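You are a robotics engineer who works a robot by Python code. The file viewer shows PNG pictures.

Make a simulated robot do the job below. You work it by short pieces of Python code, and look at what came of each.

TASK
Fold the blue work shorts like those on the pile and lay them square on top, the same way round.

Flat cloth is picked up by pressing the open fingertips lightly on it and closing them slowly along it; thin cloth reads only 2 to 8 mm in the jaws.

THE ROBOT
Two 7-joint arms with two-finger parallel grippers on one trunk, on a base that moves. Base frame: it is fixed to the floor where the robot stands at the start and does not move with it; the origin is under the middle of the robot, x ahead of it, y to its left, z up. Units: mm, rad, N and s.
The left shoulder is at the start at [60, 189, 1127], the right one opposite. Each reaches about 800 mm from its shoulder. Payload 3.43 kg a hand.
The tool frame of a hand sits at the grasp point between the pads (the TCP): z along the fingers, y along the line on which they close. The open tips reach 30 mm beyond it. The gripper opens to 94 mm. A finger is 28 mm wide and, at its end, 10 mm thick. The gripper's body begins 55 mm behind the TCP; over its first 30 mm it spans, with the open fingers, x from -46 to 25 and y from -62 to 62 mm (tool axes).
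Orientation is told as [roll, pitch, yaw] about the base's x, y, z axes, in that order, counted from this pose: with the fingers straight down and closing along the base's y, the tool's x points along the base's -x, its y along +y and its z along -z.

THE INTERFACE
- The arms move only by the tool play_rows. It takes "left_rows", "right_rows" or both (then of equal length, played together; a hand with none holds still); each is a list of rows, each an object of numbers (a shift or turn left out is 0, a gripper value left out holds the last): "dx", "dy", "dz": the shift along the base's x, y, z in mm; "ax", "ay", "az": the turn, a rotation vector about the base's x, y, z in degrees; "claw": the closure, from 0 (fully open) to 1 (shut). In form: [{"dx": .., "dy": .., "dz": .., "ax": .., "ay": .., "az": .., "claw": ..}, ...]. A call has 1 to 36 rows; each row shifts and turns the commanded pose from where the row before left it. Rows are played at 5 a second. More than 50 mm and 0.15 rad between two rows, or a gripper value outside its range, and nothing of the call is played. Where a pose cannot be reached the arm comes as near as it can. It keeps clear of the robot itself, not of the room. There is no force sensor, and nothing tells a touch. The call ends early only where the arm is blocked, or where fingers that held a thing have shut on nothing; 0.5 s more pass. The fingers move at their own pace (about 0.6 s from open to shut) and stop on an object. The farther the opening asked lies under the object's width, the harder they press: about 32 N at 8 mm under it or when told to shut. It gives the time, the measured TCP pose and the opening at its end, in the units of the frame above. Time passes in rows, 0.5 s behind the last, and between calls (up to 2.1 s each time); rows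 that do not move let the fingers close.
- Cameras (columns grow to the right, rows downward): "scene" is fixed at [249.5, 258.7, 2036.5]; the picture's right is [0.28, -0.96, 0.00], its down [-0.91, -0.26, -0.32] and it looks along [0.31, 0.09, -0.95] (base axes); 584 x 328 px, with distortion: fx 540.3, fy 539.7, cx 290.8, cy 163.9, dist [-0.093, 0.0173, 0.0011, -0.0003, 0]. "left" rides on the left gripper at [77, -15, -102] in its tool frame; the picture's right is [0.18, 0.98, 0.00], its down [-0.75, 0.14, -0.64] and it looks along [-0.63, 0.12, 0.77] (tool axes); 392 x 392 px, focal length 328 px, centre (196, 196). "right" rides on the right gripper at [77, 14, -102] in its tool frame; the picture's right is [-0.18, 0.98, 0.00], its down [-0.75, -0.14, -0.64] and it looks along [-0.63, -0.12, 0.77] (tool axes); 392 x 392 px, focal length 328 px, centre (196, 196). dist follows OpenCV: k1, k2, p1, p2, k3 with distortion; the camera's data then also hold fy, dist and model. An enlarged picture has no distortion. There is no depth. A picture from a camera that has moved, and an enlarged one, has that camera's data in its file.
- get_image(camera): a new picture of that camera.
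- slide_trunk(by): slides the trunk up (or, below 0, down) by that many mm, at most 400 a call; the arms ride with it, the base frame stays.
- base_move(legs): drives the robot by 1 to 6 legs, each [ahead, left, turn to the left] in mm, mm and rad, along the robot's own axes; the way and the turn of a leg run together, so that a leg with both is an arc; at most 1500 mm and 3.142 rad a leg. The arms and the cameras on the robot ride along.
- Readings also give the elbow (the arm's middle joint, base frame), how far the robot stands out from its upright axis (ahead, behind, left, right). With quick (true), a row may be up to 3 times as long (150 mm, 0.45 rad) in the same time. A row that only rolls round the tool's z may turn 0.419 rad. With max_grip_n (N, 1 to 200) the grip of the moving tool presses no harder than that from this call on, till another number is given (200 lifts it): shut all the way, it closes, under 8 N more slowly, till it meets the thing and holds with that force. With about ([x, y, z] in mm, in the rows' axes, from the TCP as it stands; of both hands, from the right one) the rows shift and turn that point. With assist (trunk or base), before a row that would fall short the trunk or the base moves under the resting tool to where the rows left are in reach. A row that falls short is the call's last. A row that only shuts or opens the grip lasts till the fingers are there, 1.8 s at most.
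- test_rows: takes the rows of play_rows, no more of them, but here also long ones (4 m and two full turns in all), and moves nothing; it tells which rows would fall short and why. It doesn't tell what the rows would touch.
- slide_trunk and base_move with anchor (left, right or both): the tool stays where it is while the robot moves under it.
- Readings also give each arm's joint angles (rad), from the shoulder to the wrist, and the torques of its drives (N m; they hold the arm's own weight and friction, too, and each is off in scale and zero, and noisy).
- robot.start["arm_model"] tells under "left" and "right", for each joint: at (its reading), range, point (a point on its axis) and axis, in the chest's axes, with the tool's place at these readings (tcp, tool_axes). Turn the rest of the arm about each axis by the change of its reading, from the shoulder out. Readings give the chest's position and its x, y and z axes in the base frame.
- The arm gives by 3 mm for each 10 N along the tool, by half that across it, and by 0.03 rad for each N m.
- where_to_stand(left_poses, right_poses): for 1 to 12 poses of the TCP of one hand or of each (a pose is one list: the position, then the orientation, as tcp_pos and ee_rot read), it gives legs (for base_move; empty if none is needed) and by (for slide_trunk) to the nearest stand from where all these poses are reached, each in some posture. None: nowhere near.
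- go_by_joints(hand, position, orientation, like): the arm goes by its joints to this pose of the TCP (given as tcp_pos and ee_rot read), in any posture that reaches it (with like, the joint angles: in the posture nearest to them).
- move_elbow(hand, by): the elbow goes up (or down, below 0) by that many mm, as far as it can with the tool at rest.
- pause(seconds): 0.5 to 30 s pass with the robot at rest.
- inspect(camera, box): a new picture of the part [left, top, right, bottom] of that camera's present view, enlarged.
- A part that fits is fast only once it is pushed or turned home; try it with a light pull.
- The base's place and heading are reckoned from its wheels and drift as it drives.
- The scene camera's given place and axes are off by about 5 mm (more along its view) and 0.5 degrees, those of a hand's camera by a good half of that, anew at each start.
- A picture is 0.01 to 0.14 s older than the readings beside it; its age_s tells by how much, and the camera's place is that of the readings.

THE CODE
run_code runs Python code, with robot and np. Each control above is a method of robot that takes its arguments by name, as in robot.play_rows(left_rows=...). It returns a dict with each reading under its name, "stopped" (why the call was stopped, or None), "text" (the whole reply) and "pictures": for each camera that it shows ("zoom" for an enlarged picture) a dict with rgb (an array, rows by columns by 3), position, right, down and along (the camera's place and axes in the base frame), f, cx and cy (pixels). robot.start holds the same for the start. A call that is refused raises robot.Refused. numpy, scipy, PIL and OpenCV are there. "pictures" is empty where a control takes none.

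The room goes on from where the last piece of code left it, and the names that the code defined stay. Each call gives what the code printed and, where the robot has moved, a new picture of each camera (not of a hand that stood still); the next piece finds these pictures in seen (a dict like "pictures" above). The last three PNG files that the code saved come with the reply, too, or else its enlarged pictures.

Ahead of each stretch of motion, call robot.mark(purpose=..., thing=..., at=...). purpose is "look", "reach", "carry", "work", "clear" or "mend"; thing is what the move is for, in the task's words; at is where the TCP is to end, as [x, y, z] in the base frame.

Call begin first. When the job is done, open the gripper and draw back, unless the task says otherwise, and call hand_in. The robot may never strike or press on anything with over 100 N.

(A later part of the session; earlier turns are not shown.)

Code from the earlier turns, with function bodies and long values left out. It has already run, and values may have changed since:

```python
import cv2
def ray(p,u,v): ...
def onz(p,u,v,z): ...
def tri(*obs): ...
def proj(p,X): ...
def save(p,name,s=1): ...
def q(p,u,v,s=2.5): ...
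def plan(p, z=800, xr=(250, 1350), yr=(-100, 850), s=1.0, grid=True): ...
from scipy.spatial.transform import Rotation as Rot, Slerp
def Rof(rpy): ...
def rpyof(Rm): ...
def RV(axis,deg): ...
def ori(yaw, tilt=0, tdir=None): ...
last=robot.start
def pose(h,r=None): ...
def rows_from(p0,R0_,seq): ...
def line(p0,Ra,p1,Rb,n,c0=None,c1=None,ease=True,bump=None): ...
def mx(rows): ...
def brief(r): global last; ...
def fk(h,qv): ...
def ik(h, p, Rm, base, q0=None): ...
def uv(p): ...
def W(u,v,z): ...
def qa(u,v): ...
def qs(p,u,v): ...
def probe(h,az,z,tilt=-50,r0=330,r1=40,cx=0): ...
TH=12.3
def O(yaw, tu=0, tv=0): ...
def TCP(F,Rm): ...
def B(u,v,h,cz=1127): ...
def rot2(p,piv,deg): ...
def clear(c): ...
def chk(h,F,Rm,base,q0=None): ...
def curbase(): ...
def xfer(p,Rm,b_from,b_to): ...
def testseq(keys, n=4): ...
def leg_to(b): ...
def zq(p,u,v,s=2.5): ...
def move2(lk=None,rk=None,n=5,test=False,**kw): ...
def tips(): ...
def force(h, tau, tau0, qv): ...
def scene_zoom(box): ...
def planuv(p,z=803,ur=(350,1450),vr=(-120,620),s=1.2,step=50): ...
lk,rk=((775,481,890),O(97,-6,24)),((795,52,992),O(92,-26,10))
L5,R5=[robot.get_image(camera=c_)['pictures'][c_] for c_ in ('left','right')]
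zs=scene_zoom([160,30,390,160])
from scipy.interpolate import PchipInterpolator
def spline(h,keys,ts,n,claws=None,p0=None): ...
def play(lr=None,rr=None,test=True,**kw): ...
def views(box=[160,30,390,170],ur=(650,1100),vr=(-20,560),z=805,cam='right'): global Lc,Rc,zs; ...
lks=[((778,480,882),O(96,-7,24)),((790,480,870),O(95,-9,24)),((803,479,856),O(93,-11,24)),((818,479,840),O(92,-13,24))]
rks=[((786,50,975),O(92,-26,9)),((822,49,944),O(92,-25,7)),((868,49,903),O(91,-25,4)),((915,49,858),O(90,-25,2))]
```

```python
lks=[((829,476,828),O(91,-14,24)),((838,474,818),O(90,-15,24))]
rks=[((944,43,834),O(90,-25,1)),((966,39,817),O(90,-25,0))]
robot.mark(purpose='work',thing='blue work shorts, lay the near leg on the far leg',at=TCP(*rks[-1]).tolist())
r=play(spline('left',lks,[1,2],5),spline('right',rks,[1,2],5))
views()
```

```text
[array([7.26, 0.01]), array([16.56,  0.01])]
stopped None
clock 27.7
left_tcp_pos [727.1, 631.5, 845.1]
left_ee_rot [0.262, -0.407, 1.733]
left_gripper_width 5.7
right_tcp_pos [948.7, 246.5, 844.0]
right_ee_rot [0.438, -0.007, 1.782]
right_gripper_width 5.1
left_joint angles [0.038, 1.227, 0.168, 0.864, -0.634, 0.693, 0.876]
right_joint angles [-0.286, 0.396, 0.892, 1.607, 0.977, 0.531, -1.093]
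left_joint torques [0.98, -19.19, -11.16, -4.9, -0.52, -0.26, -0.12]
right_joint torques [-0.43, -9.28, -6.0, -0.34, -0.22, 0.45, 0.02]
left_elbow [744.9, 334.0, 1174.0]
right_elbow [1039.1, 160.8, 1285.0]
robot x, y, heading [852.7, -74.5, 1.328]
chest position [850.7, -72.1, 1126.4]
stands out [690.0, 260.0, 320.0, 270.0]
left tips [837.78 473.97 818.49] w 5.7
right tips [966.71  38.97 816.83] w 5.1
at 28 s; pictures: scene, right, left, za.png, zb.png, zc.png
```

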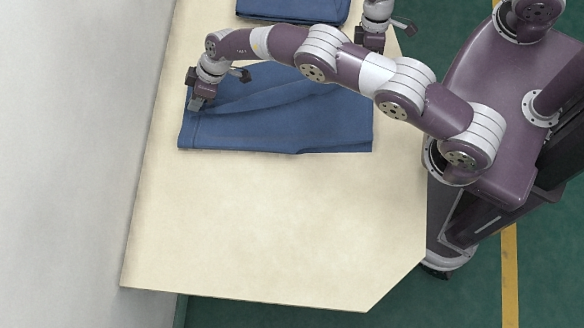

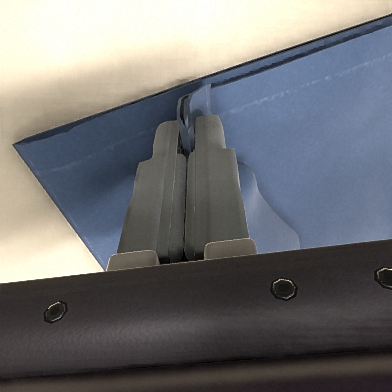

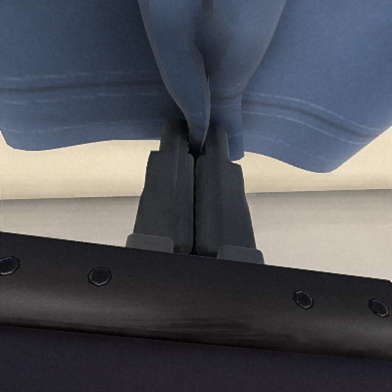

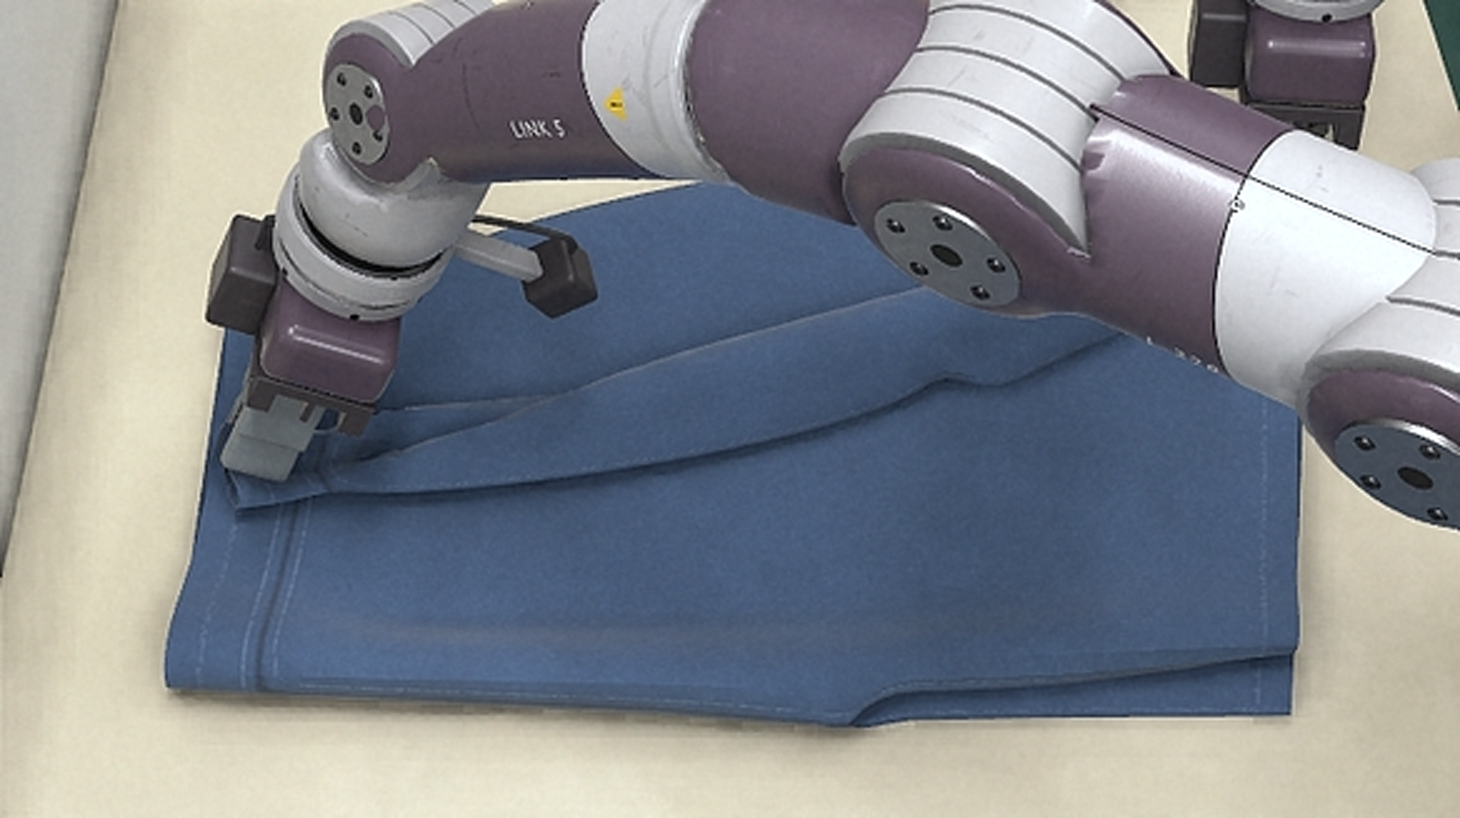

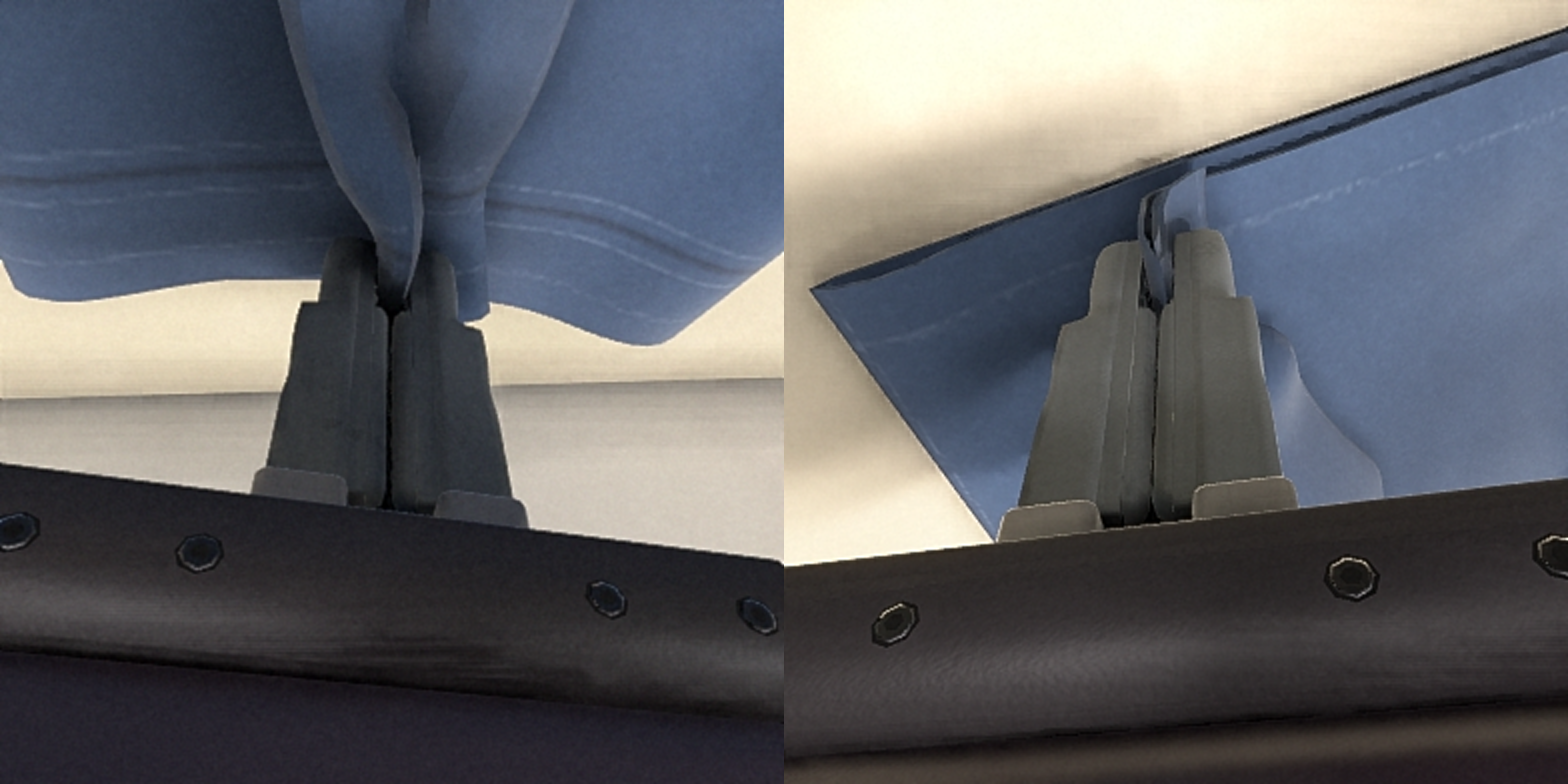

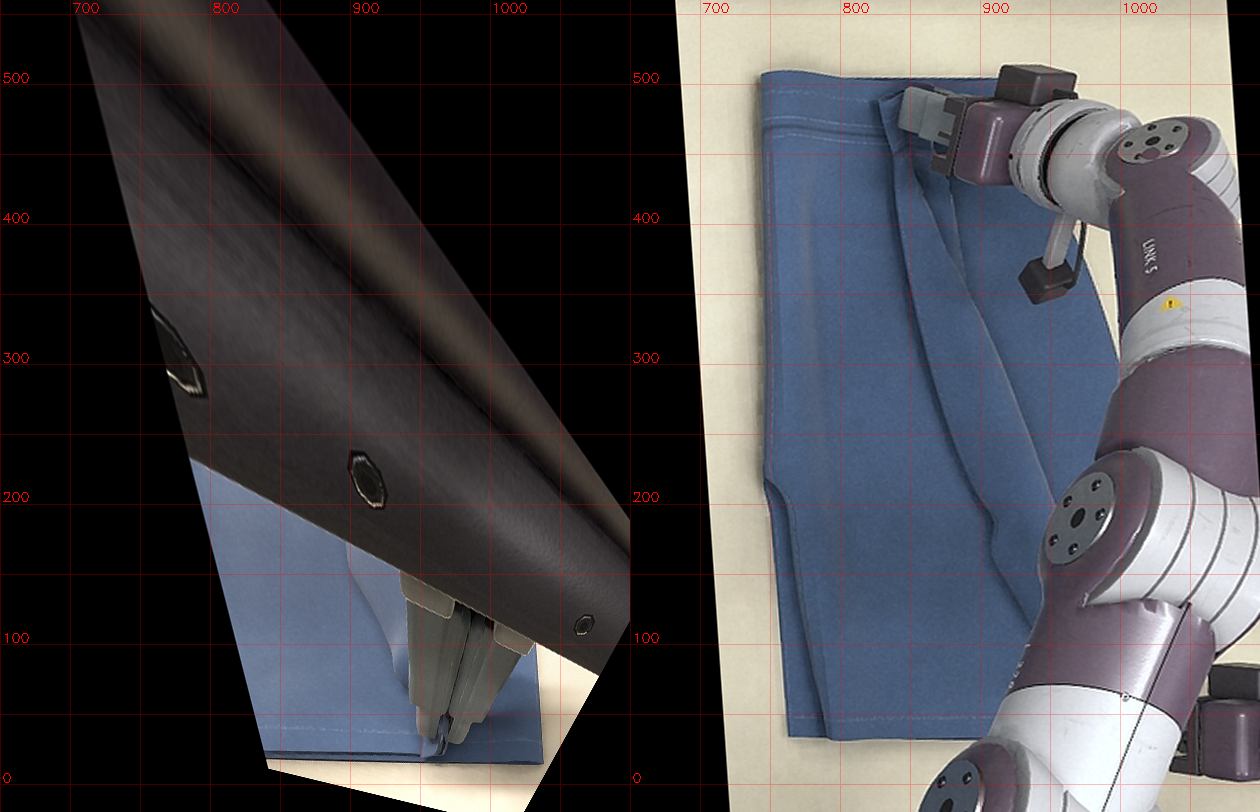

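```python
robot.mark(purpose='work',thing='blue work shorts, ease the fold',at=TCP((827,478,818),O(90,-14,24)).tolist())
r=play(spline('left',[((827,478,818),O(90,-14,24))],[1],2),spline('right',[((954,40,817),O(90,-24,0))],[1],2))
lks=[((830,478,826),O(90,-14,24)),((838,474,856),O(90,-13,24)),((862,455,925),O(90,-10,24))]
rks=[((957,40,829),O(90,-22,0)),((968,40,860),O(90,-20,0)),((1000,40,930),O(90,-12,4))]
robot.mark(purpose='clear',thing='blue work shorts',at=TCP(*lks[-1]).tolist())
r=play(spline('left',lks,[3,5,8],8,claws=[.93,.4,.15,.1]),spline('right',rks,[3,5,8],8,claws=[.93,.4,.15,.1]))
views()
```

```text
[array([5.98, 0.01]), array([6.65, 0.01])]
stopped None
clock 28.9
left_tcp_pos [716.1, 632.4, 845.2]
left_ee_rot [0.25, -0.403, 1.73]
left_gripper_width 5.7
right_tcp_pos [935.5, 245.2, 844.9]
right_ee_rot [0.419, 0.005, 1.792]
right_gripper_width 5.1
left_joint angles [0.063, 1.215, 0.173, 0.88, -0.62, 0.668, 0.843]
right_joint angles [-0.34, 0.403, 0.869, 1.616, 0.962, 0.513, -1.031]
left_joint torques [1.77, -18.89, -11.86, -5.24, -0.7, -0.24, -0.06]
right_joint torques [0.21, -10.04, -5.82, -0.75, -0.02, 0.66, -0.04]
left_elbow [737.1, 335.1, 1177.0]
right_elbow [1027.0, 161.0, 1285.9]
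robot x, y, heading [852.8, -74.5, 1.328]
chest position [850.7, -72.2, 1126.4]
stands out [690.0, 260.0, 330.0, 270.0]
left tips [827.6  477.13 818.46] w 5.7
right tips [954.06  40.06 817.5 ] w 5.1
[array([25.37,  0.02]), array([25.6 ,  0.06])]
stopped None
clock 31.6
left_tcp_pos [751.9, 617.3, 951.2]
left_ee_rot [0.173, -0.42, 1.749]
left_gripper_width 83.9
right_tcp_pos [973.7, 251.6, 959.1]
right_ee_rot [0.204, -0.066, 1.777]
right_gripper_width 83.2
left_joint angles [0.012, 0.918, 0.187, 1.073, -0.513, 0.705, 0.798]
right_joint angles [-0.344, 0.133, 0.571, 1.948, 0.461, 0.489, -0.522]
left_joint torques [0.37, -17.36, -11.42, -4.96, -0.22, -0.11, -0.02]
right_joint torques [-0.25, -7.88, -6.78, -2.12, 0.05, 0.06, -0.1]
left_elbow [746.0, 305.2, 1263.2]
right_elbow [1033.0, 88.1, 1383.0]
robot x, y, heading [852.8, -74.5, 1.328]
chest position [850.7, -72.5, 1126.4]
stands out [700.0, 260.0, 320.0, 270.0]
left tips [861.42 455.18 924.22] w 83.9
right tips [998.89  40.39 929.79] w 83.2
at 32 s; pictures: scene, right, left, za.png, zb.png, zc.png
```

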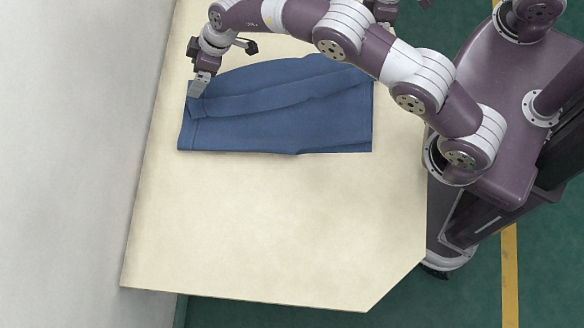

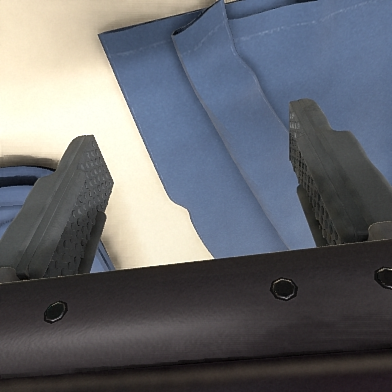

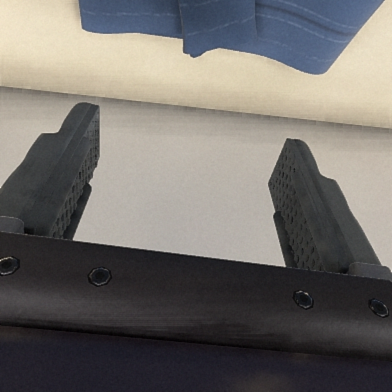

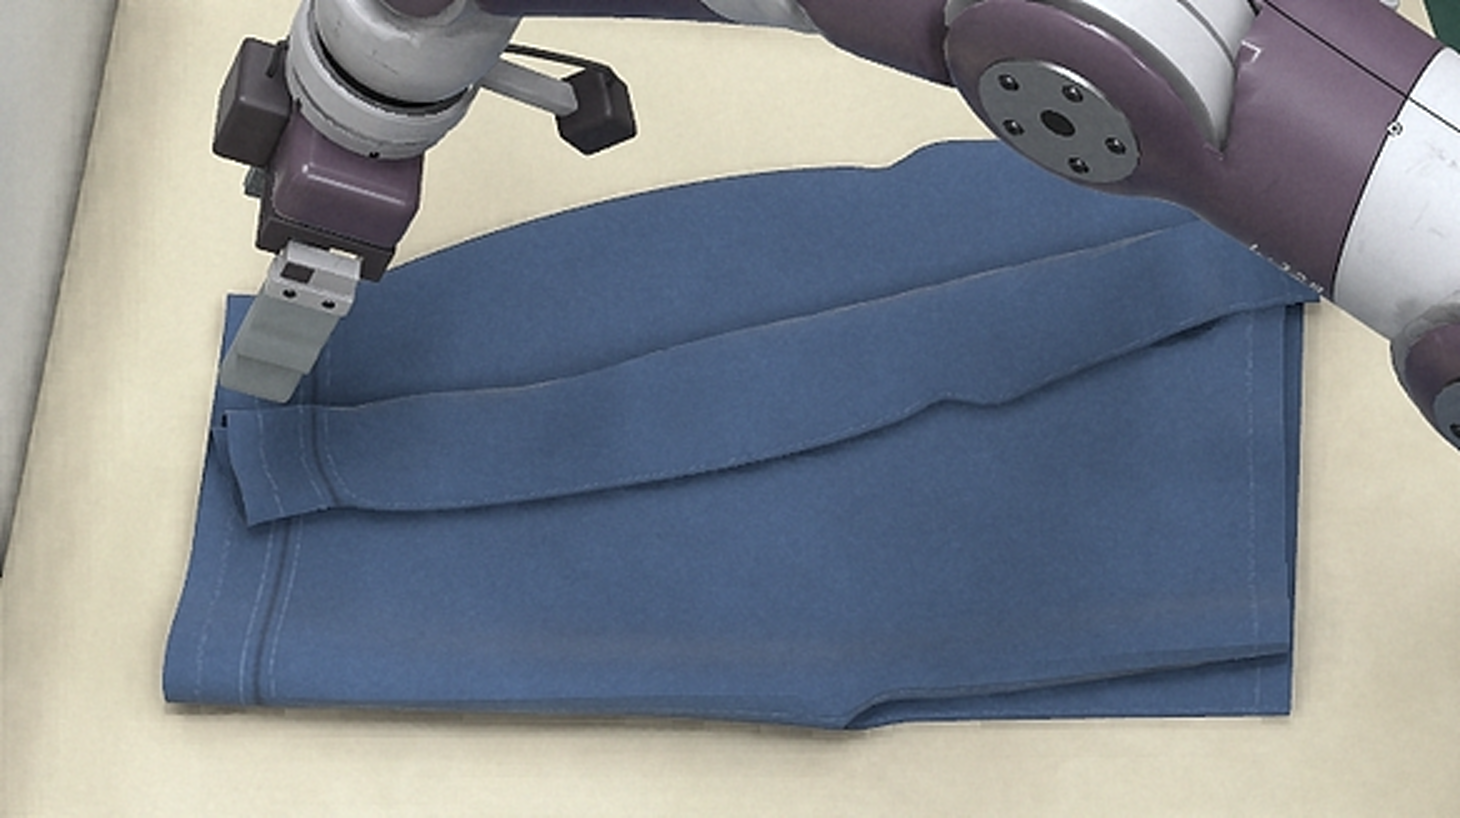

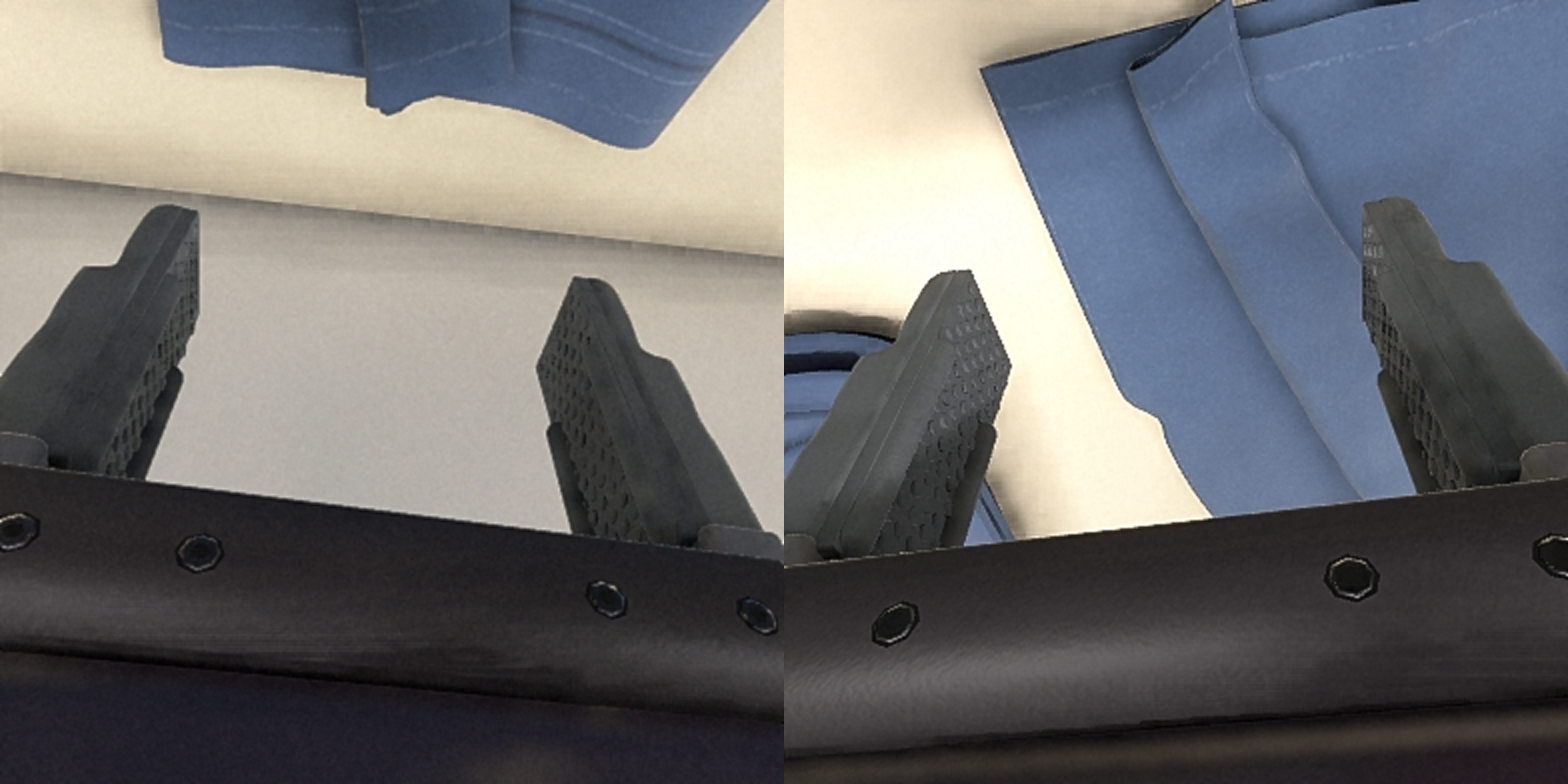

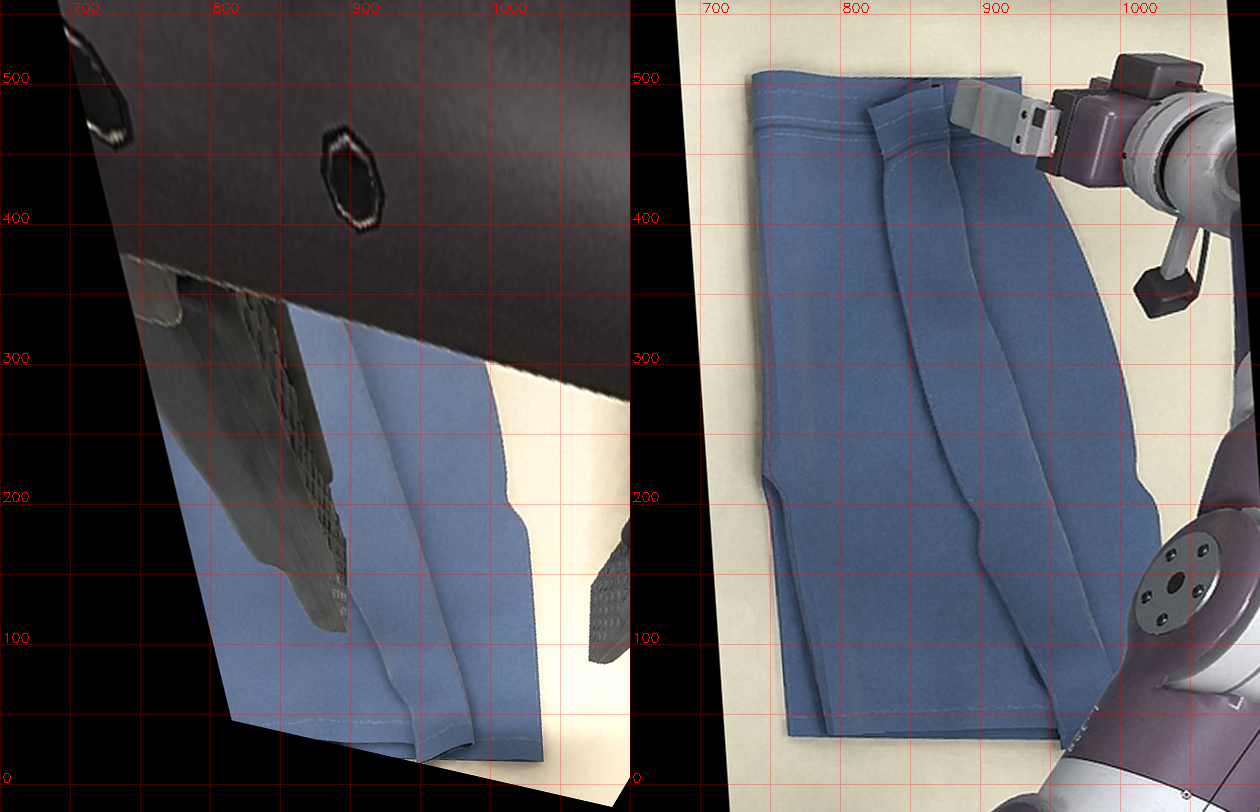

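```python
L6,R6,S6=Lc,Rc,zs
zr=robot.inspect(camera='right',box=[80,0,320,240])['pictures']['zoom']
zl=robot.inspect(camera='left',box=[150,0,290,140])['pictures']['zoom']
save(zr,'za.png',2.5);save(zl,'zb.png',2.5)
save(np.hstack([planuv(L6,805,(650,1000),(300,620),2),planuv(S6,805,(650,1000),(300,620),2)]),'zc.png')
```

```text
at 32 s; pictures: za.png, zb.png, zc.png
```

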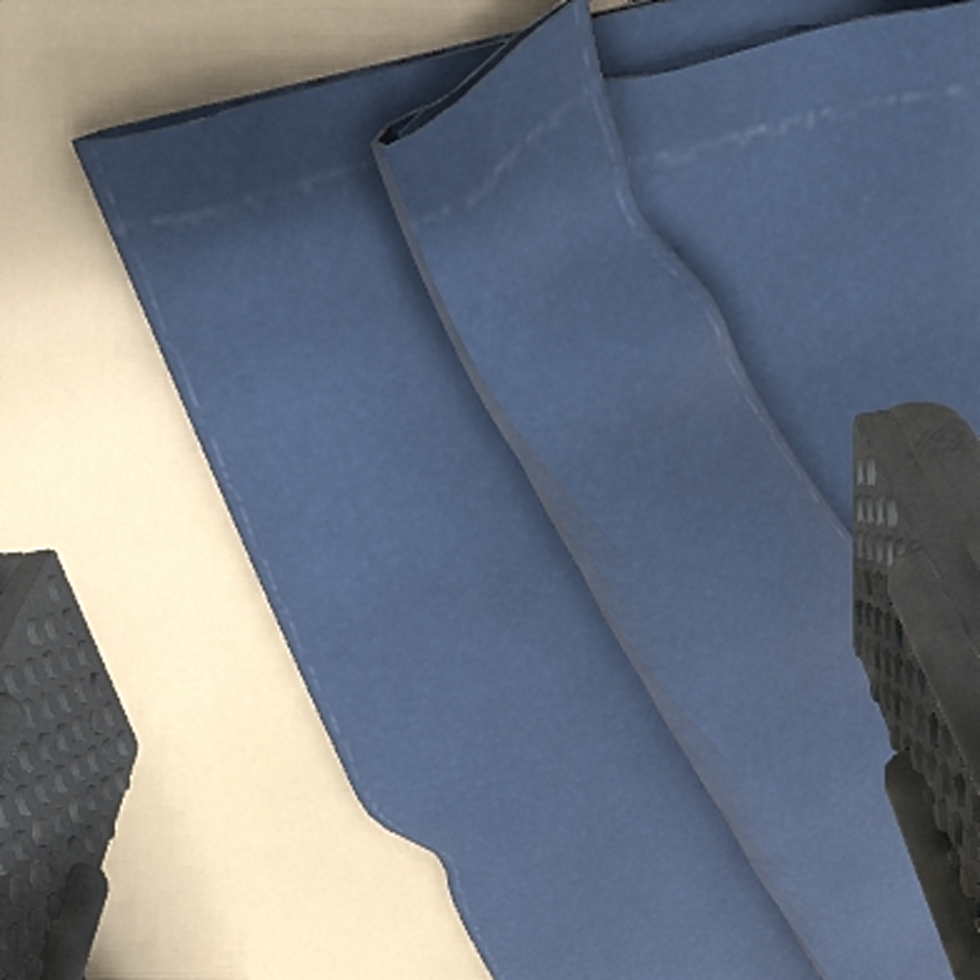

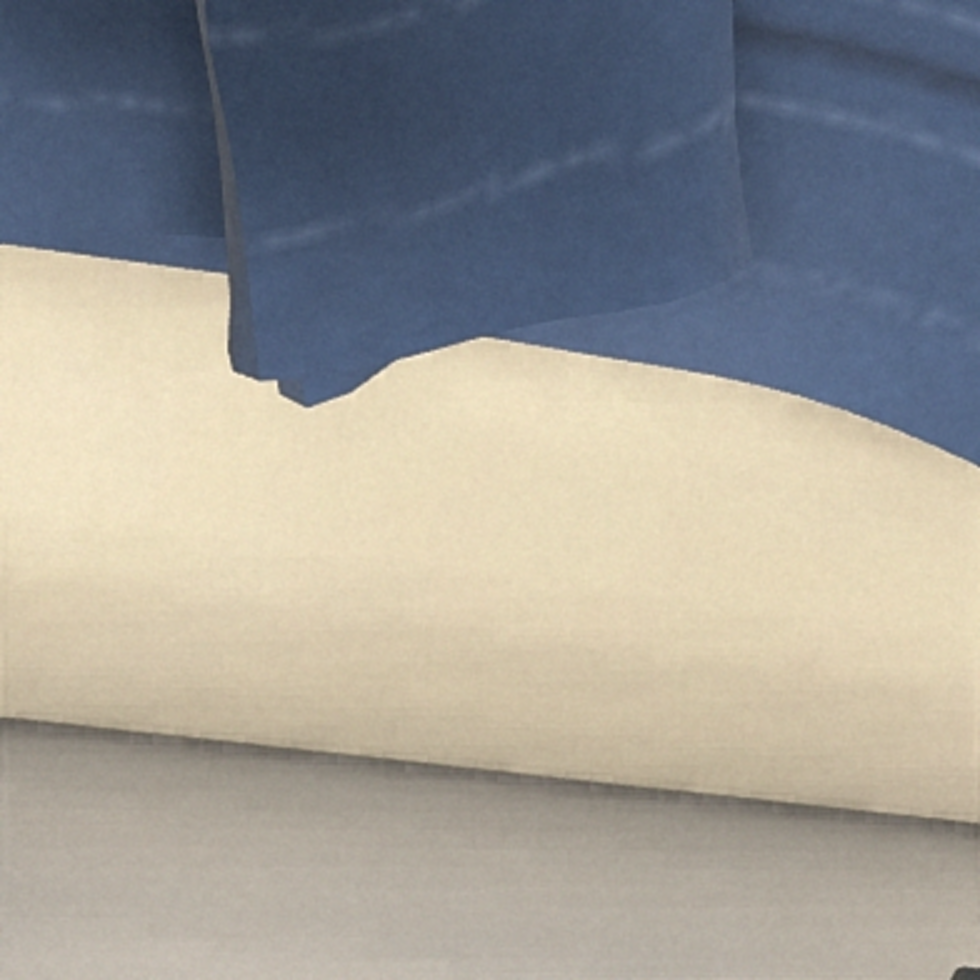

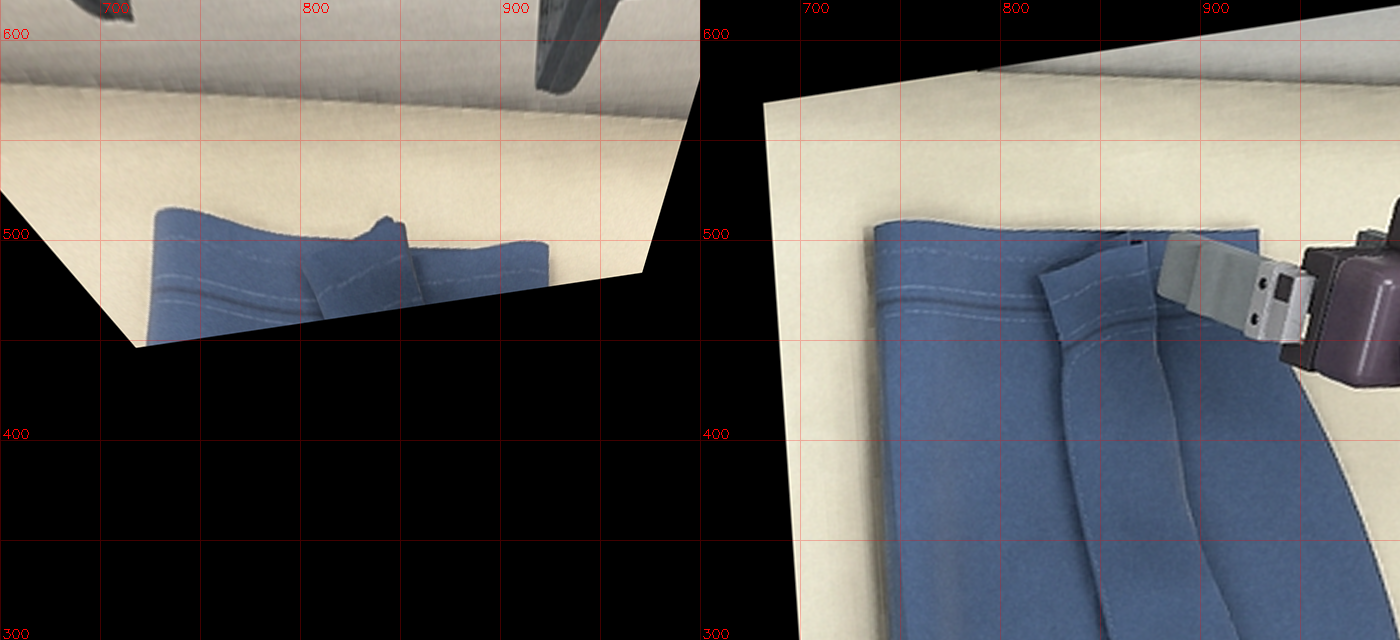

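```python
def Os(yaw,t,tv=0):
    # yaw in shorts frame; lean t along the closing line toward +u; lean tv across it (away from the robot)
    a=np.radians(yaw+TH);fw=np.array([np.cos(a),np.sin(a),0]);rt=np.array([np.sin(a),-np.cos(a),0])
    return RV(rt,tv)@RV(fw,-t)@ori(yaw+TH)
def EF(E,Rm,w): return tuple(uv(W(*E)-w/2*Rm[:,1]))   # tip centre from the trailing pad's tip edge
Rsl,Rsr=Os(98,20,4),Os(100,22,0)
print(uv(Rsl[:,2]),uv(Rsl[:,1]),EF((805,425,807),Rsl,60))
for c3,h3 in (((935,-245),70),((950,-240),70),((940,-240),66)):
    b3=B(*c3,h3,last['chest position'][2]);print(c3,h3,clear(np.array(c3,float)))
    keys=[(b3,(EF((803,425,860),Rsl,60),Rsl),(EF((905,68,860),Rsr,60),Rsr)),
          (b3,(EF((803,425,805),Rsl,60),Rsl),(EF((905,68,805),Rsr,60),Rsr)),
          (b3,(EF((965,435,807),Rsl,60),Rsl),(EF((1055,72,807),Rsr,60),Rsr)),
          (b3,((900,380,900),O(120,0,10)),((1040,150,900),O(120,0,5))),
          (b3,((765,262,880),O(180,0,0)),((985,262,880),O(180,0,5))),
          (b3,((765,262,800),O(180,0,0)),((985,262,800),O(180,0,0))),
          (b3,((765,262,1100),O(180,0,20)),((985,262,1100),O(180,0,20)))]
    print(testseq(keys))
    for k in keys:
        a_=chk('left',*k[1],k[0]);b_=chk('right',*k[2],k[0]);print(a_[0],round(a_[1],1),int(a_[3]),b_[0],round(b_[1],1),int(b_[3]))
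```

```text
[ 0.33  0.11 -0.94] [-0.93 -0.11 -0.34] (np.float64(833.0160401566376), np.float64(428.2146200723513), np.float64(817.235609983392))
(935, -245) 70 165.90739115162478
every row is in reach
[ 0.4   0.99  0.27  0.99  0.46  0.85 -0.22] 0.0 529 [-1.09  0.61  0.49  1.46 -0.44  0.84  0.91] 0.0 426
[ 0.4   1.11  0.28  0.92  0.49  0.79 -0.26] 0.0 535 [-1.09  0.73  0.55  1.38 -0.48  0.76  0.96] 0.0 434
[0.1  1.26 0.16 0.77 0.42 0.8  0.11] 0.0 561 [-0.76  0.37  0.96  1.46 -0.74  0.57  0.91] 0.0 356
[ 0.09  0.72  0.34  1.27 -0.07  0.64  0.83] 0.0 480 [-0.59  0.44  0.48  1.63 -0.04  0.51 -0.25] 0.0 395
[0.39 0.46 0.5  1.65 0.   0.53 1.53] 0.0 387 [-0.64  0.91  0.25  1.08 -0.04  0.82 -1.26] 0.0 518
[0.39 0.65 0.58 1.54 0.   0.37 1.53] 0.0 398 [-0.63  1.18  0.19  0.9  -0.    0.87 -1.29] 0.0 545
[ 0.4  -0.07  0.31  1.89  0.03  0.67  1.51] 0.0 363 [-0.68  0.46  0.18  1.25 -0.14  0.92 -1.17] 0.0 500
(950, -240) 70 165.21522454670693
right hand would fall short: row 4, 5, 6, 7, 8 (row 4: the arm would meet the robot's body; short by 3.0 mm and 0.017 rad; the last pose is in reach with the trunk moved by 50.0 mm; with assist the robot looks for a place from which the rows are in reach)
[ 0.43  0.97  0.28  1.01  0.47  0.85 -0.25] 0.0 525 [-1.13  0.64  0.47  1.44 -0.42  0.86  0.92] 0.0 433
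[ 0.43  1.09  0.3   0.94  0.5   0.79 -0.3 ] 0.0 531 [-1.13  0.76  0.52  1.36 -0.45  0.78  0.97] 0.0 441
[0.12 1.21 0.2  0.82 0.44 0.77 0.06] 0.0 553 [-0.81  0.39  0.93  1.48 -0.72  0.58  0.94] 0.0 358
[ 0.12  0.69  0.36  1.31 -0.07  0.62  0.8 ] 0.0 471 [-0.63  0.44  0.48  1.63 -0.05  0.51 -0.2 ] 0.0 394
[0.43 0.45 0.51 1.66 0.   0.52 1.49] 0.0 383 [-0.67  0.91  0.25  1.08 -0.04  0.82 -1.22] 0.0 517
[0.42 0.64 0.58 1.56 0.   0.36 1.49] 0.0 394 [-0.66  1.18  0.2   0.9  -0.    0.86 -1.26] 0.0 545
[ 0.45 -0.09  0.31  1.9   0.05  0.67  1.44] 0.0 360 [-0.71  0.46  0.18  1.25 -0.15  0.92 -1.13] 0.0 500
(940, -240) 66 162.47127836292557
right hand would fall short: row 4, 5, 6, 7, 8 (row 4: the arm would meet the robot's body; short by 18.0 mm and 0.052 rad; the last pose is in reach with the trunk moved by 150.0 mm; with assist the robot looks for a place from which the rows are in reach)
[ 0.5   0.92  0.32  1.06  0.48  0.82 -0.28] 0.0 514 [-1.16  0.64  0.47  1.43 -0.43  0.86  0.89] 0.0 435
[ 0.5   1.04  0.34  0.99  0.52  0.75 -0.33] 0.0 521 [-1.16  0.76  0.52  1.35 -0.47  0.78  0.94] 0.0 443
[0.19 1.15 0.25 0.87 0.46 0.73 0.03] 0.0 543 [-0.83  0.42  0.91  1.45 -0.72  0.58  0.89] 0.0 366
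[ 0.18  0.65  0.38  1.35 -0.07  0.59  0.81] 0.0 461 [-0.66  0.47  0.47  1.59 -0.04  0.53 -0.24] 0.0 405
[0.49 0.42 0.52 1.7  0.   0.49 1.49] 0.0 373 [-0.71  0.96  0.22  1.03 -0.03  0.85 -1.26] 0.0 527
[0.49 0.61 0.6  1.59 0.   0.33 1.49] 0.0 384 [-0.7   1.24  0.15  0.84 -0.    0.91 -1.29] 0.0 554
[ 0.51 -0.12  0.31  1.94  0.05  0.67  1.44] 0.0 351 [-0.75  0.5   0.17  1.21 -0.14  0.94 -1.18] 0.0 509
at 32 s; pictures: scene
```

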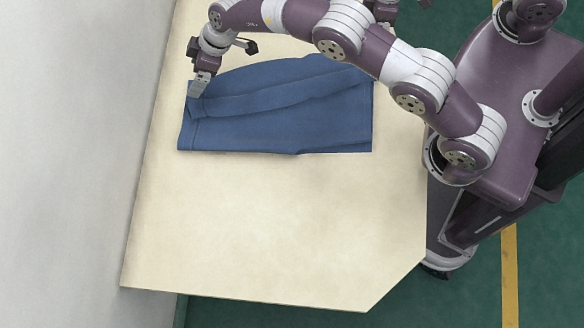

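```python
b3=B(925,-246,73,last['chest position'][2])
robot.mark(purpose='mend',thing='blue work shorts, turned-back side edge',at=TCP(EF((803,425,818),Rsl,60),Rsl).tolist())
r=robot.base_move(legs=[leg_to(b3)]);brief(r);tips()
cb=curbase();print(uv(np.array([cb[0],cb[1],0])),np.degrees(cb[2])-TH)
lks=[(EF((800,432,860),Os(98,12,8),60),Os(98,12,8)),(EF((800,425,820),Rsl,60),Rsl)]
rks=[(EF((920,68,865),Os(100,14,0),60),Os(100,14,0)),(EF((900,68,820),Rsr,60),Rsr)]
r=play(spline('left',lks,[2,3],9,claws=[.1,.36,.36]),spline('right',rks,[2,3],9,claws=[.1,.36,.36]))
views()
```

```text
stopped None
clock 33.2
left_tcp_pos [744.5, 624.8, 950.9]
left_ee_rot [0.175, -0.421, 1.909]
left_gripper_width 83.9
right_tcp_pos [1022.5, 299.3, 958.9]
right_ee_rot [0.206, -0.065, 1.937]
right_gripper_width 83.2
left_joint angles [0.012, 0.92, 0.187, 1.073, -0.513, 0.705, 0.798]
right_joint angles [-0.342, 0.133, 0.571, 1.948, 0.463, 0.489, -0.522]
left_joint torques [0.65, -18.1, -10.69, -4.4, -0.37, -0.27, 0.04]
right_joint torques [-0.78, -8.54, -6.58, -1.9, 0.1, -0.02, -0.11]
left_elbow [787.9, 315.1, 1263.2]
right_elbow [1107.1, 147.1, 1383.1]
robot x, y, heading [951.2, -41.5, 1.488]
chest position [953.1, -40.4, 1126.6]
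stands out [700.0, 250.0, 320.0, 270.0]
left tips [853.84 463.19 923.94] w 83.9
right tips [1056.44   75.57  929.6 ] w 83.2
[ 920.52 -243.18    0.  ] 72.9561199154665
[array([13.92,  0.09]), array([26.15,  0.09])]
stopped None
clock 36.1
left_tcp_pos [707.2, 588.7, 858.8]
left_ee_rot [-0.351, -0.068, 1.929]
left_gripper_width 60.0
right_tcp_pos [879.2, 264.1, 859.6]
right_ee_rot [-0.384, 0.0, 1.96]
right_gripper_width 60.1
left_joint angles [0.312, 1.122, 0.183, 0.983, 0.482, 0.799, -0.215]
right_joint angles [-1.049, 0.684, 0.485, 1.525, -0.496, 0.724, 1.0]
left_joint torques [0.68, -18.24, -10.78, -4.33, 0.3, 0.09, 0.02]
right_joint torques [0.26, -13.08, -7.02, -1.37, -0.22, 0.33, -0.14]
left_elbow [698.9, 329.0, 1204.2]
right_elbow [931.1, 149.1, 1279.7]
robot x, y, heading [951.2, -41.5, 1.488]
chest position [950.7, -41.0, 1126.7]
stands out [650.0, 250.0, 410.0, 280.0]
left tips [826.31 427.9  830.69] w 60.0
right tips [926.35  72.69 831.78] w 60.1
at 36 s; pictures: scene, right, left, za.png, zb.png, zc.png
```

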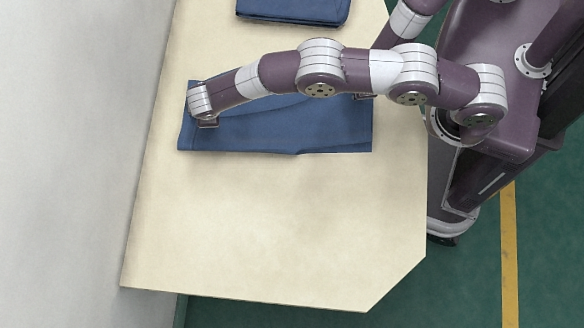

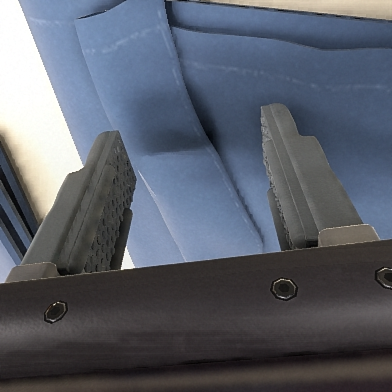

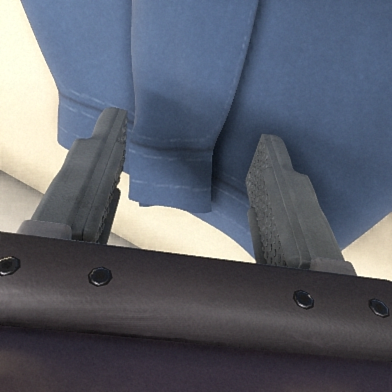

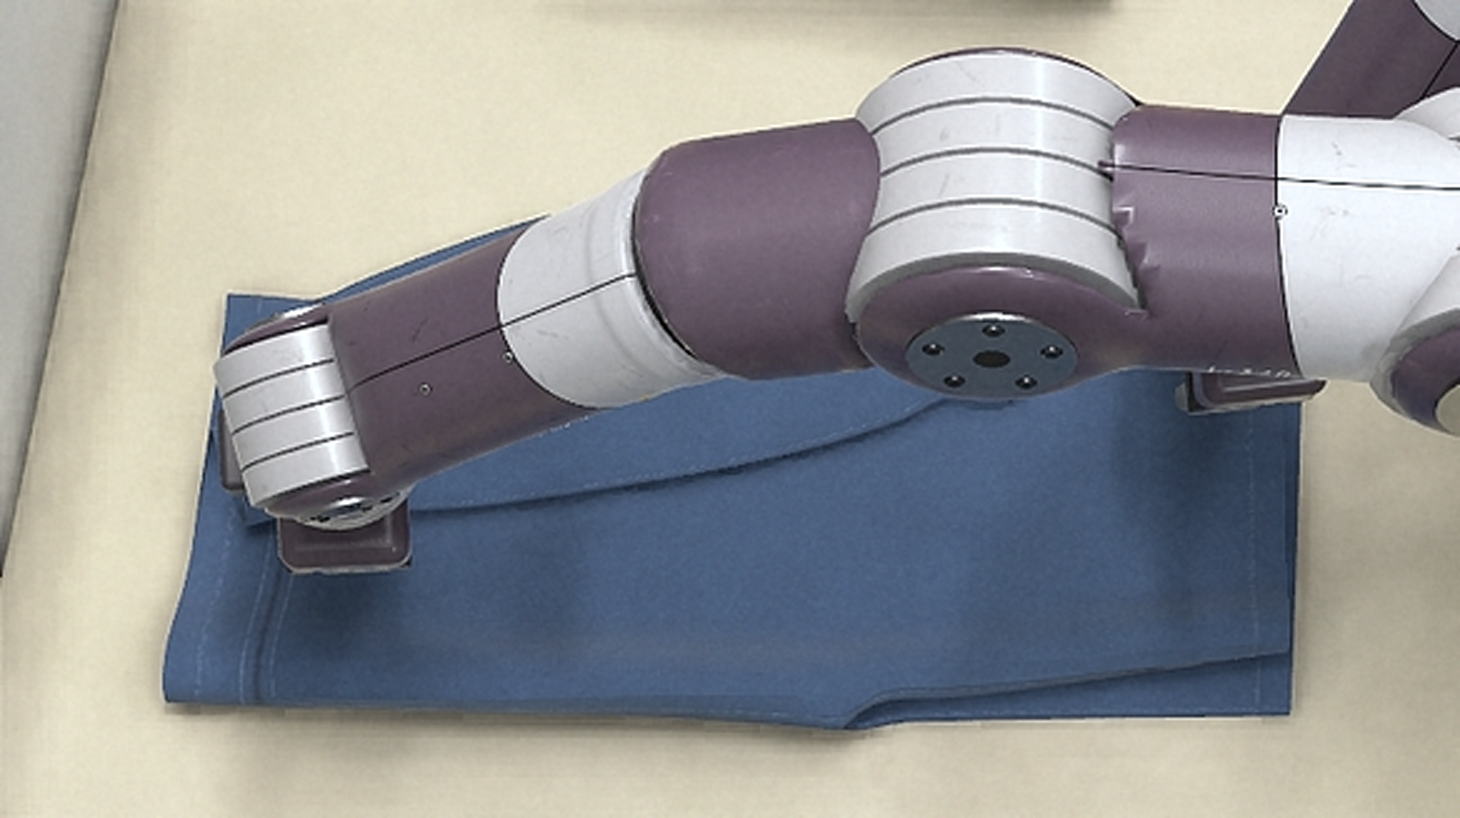

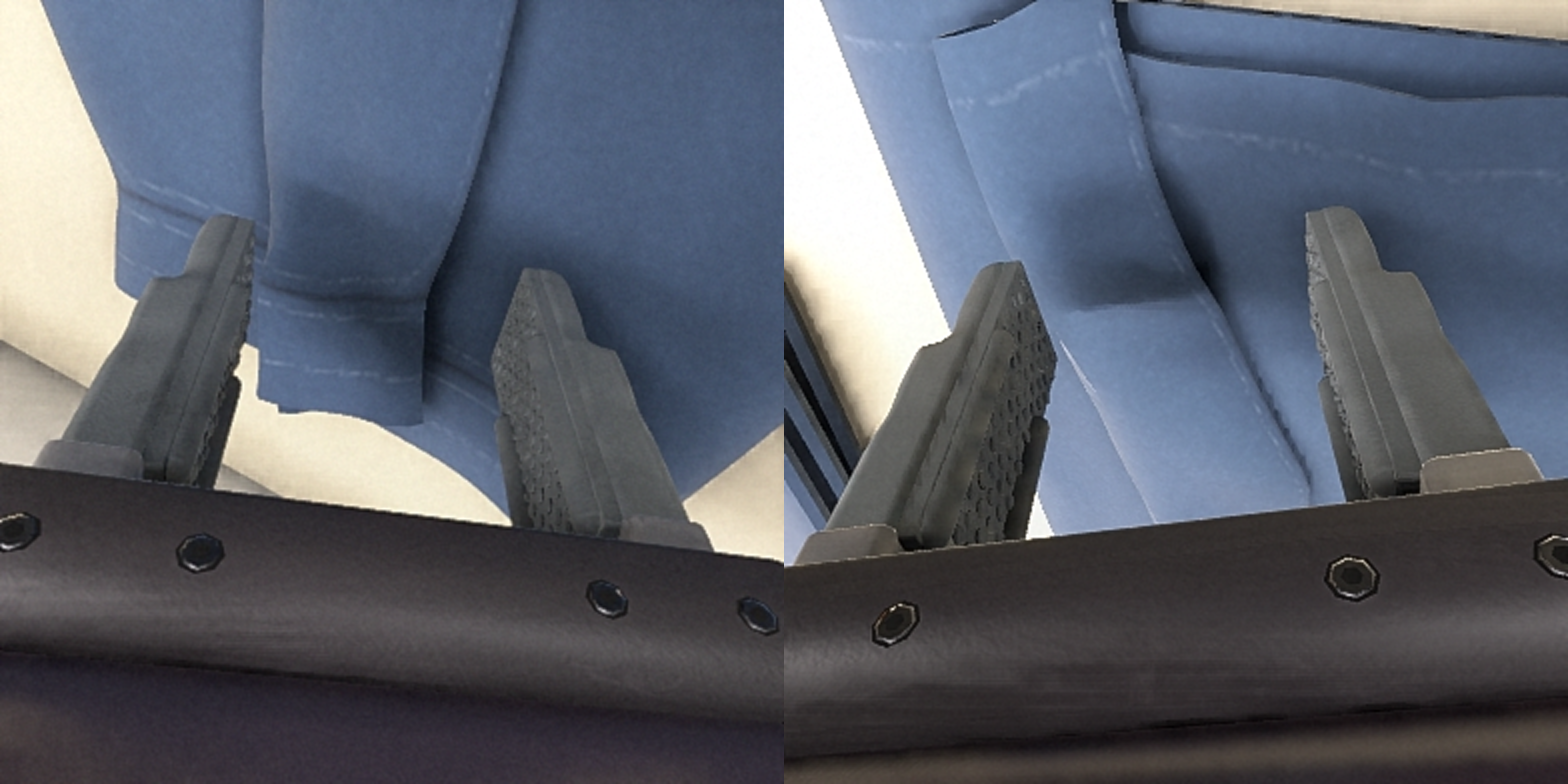

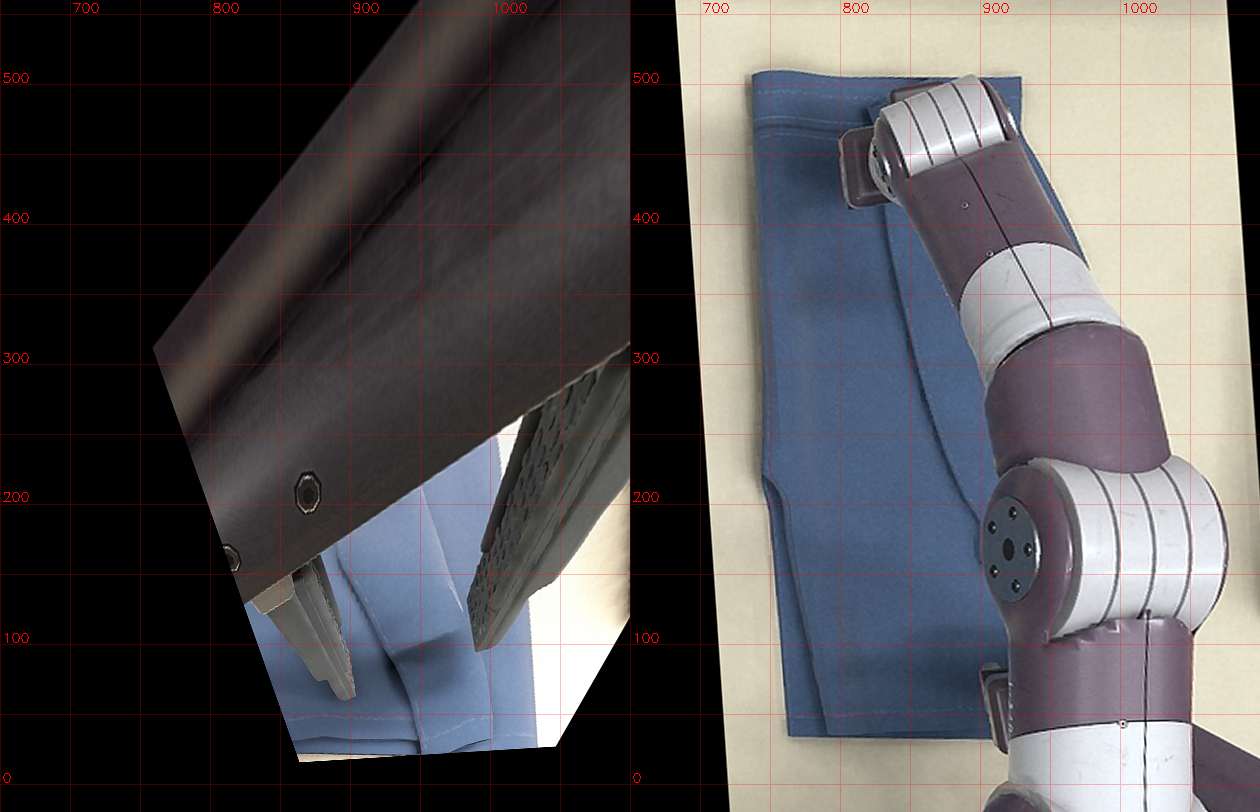

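```python
ref=last
r=play(spline('left',[(EF((806,427,805),Rsl,60),Rsl)],[1],3),spline('right',[(EF((908,66,804.5),Rsr,60),Rsr)],[1],3),test=False)
for h in ('left','right'):
    P_,Rm=pose(h);print(h,'E',uv(P_+Rm@[0,30,30]),force(h,last[h+'_joint torques'],ref[h+'_joint torques'],last[h+'_joint angles']))
```

```text
[array([6.84, 0.  ]), array([7.27, 0.  ])]
stopped None
clock 37.1
left_tcp_pos [714.1, 592.5, 843.4]
left_ee_rot [-0.351, -0.066, 1.922]
left_gripper_width 60.0
right_tcp_pos [887.6, 264.4, 844.1]
right_ee_rot [-0.383, -0.002, 1.96]
right_gripper_width 60.1
left_joint angles [0.297, 1.175, 0.175, 0.941, 0.482, 0.798, -0.209]
right_joint angles [-1.035, 0.703, 0.511, 1.527, -0.527, 0.681, 1.025]
left_joint torques [0.22, -17.67, -11.26, -4.53, 0.21, 0.11, -0.04]
right_joint torques [0.13, -12.09, -6.09, -0.94, -0.11, 0.4, -0.13]
left_elbow [703.1, 333.0, 1188.9]
right_elbow [931.1, 154.0, 1270.9]
robot x, y, heading [951.2, -41.5, 1.488]
chest position [950.6, -41.0, 1126.8]
stands out [650.0, 250.0, 400.0, 280.0]
left tips [833.89 430.02 815.29] w 60.0
right tips [934.58  71.25 816.27] w 60.1
left E [805.89 426.86 805.  ] (array([-1.79,  0.48,  1.27]), np.float64(0.1390554954006741))
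right E [907.17  66.44 805.06] (array([0.73, 0.44, 2.16]), np.float64(3.018124066493027))
at 37 s; pictures: scene, right, left
```

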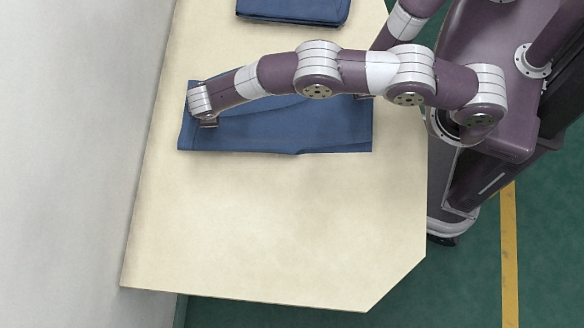

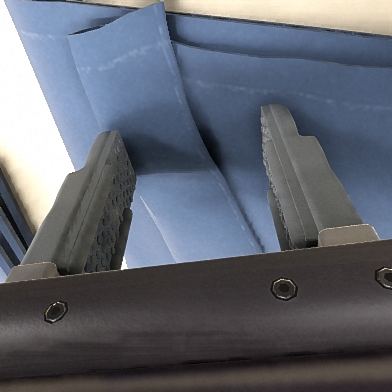

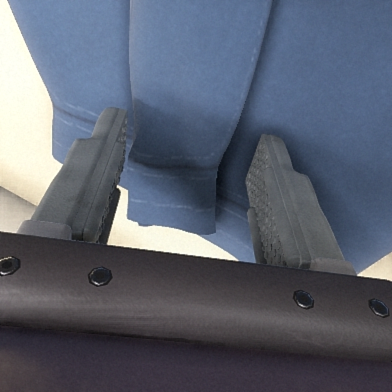

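```python
lks=[(EF((812,428,806.5),Rsl,60),Rsl),(EF((866,432,806.5),Rsl,60),Rsl)]
rks=[(EF((913,66,807.5),Rsr,60),Rsr),(EF((972,67,807.5),Rsr,60),Rsr)]
robot.mark(purpose='mend',thing='blue work shorts, brush the turned-back edge open',at=TCP(*lks[-1]).tolist())
r=play(spline('left',lks,[1,7],7),spline('right',rks,[1,7],7))
views()
```

```text
[array([10.82,  0.  ]), array([11.99,  0.  ])]
stopped None
clock 38.9
left_tcp_pos [772.8, 610.7, 844.2]
left_ee_rot [-0.342, -0.075, 1.929]
left_gripper_width 60.0
right_tcp_pos [951.5, 278.4, 846.0]
right_ee_rot [-0.382, 0.001, 1.96]
right_gripper_width 60.1
left_joint angles [0.182, 1.206, 0.15, 0.901, 0.452, 0.773, -0.066]
right_joint angles [-0.901, 0.586, 0.602, 1.655, -0.679, 0.569, 1.056]
left_joint torques [0.7, -18.32, -11.14, -4.52, 0.33, 0.03, -0.01]
right_joint torques [-0.64, -10.91, -6.75, -1.49, -0.14, 0.52, -0.03]
left_elbow [738.0, 340.8, 1182.8]
right_elbow [964.2, 171.0, 1286.1]
robot x, y, heading [951.2, -41.5, 1.488]
chest position [951.3, -40.9, 1126.5]
stands out [680.0, 250.0, 340.0, 280.0]
left tips [894.81 435.59 816.02] w 60.0
right tips [999.98  71.23 818.16] w 60.1
at 39 s; pictures: scene, right, left, za.png, zb.png, zc.png
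```

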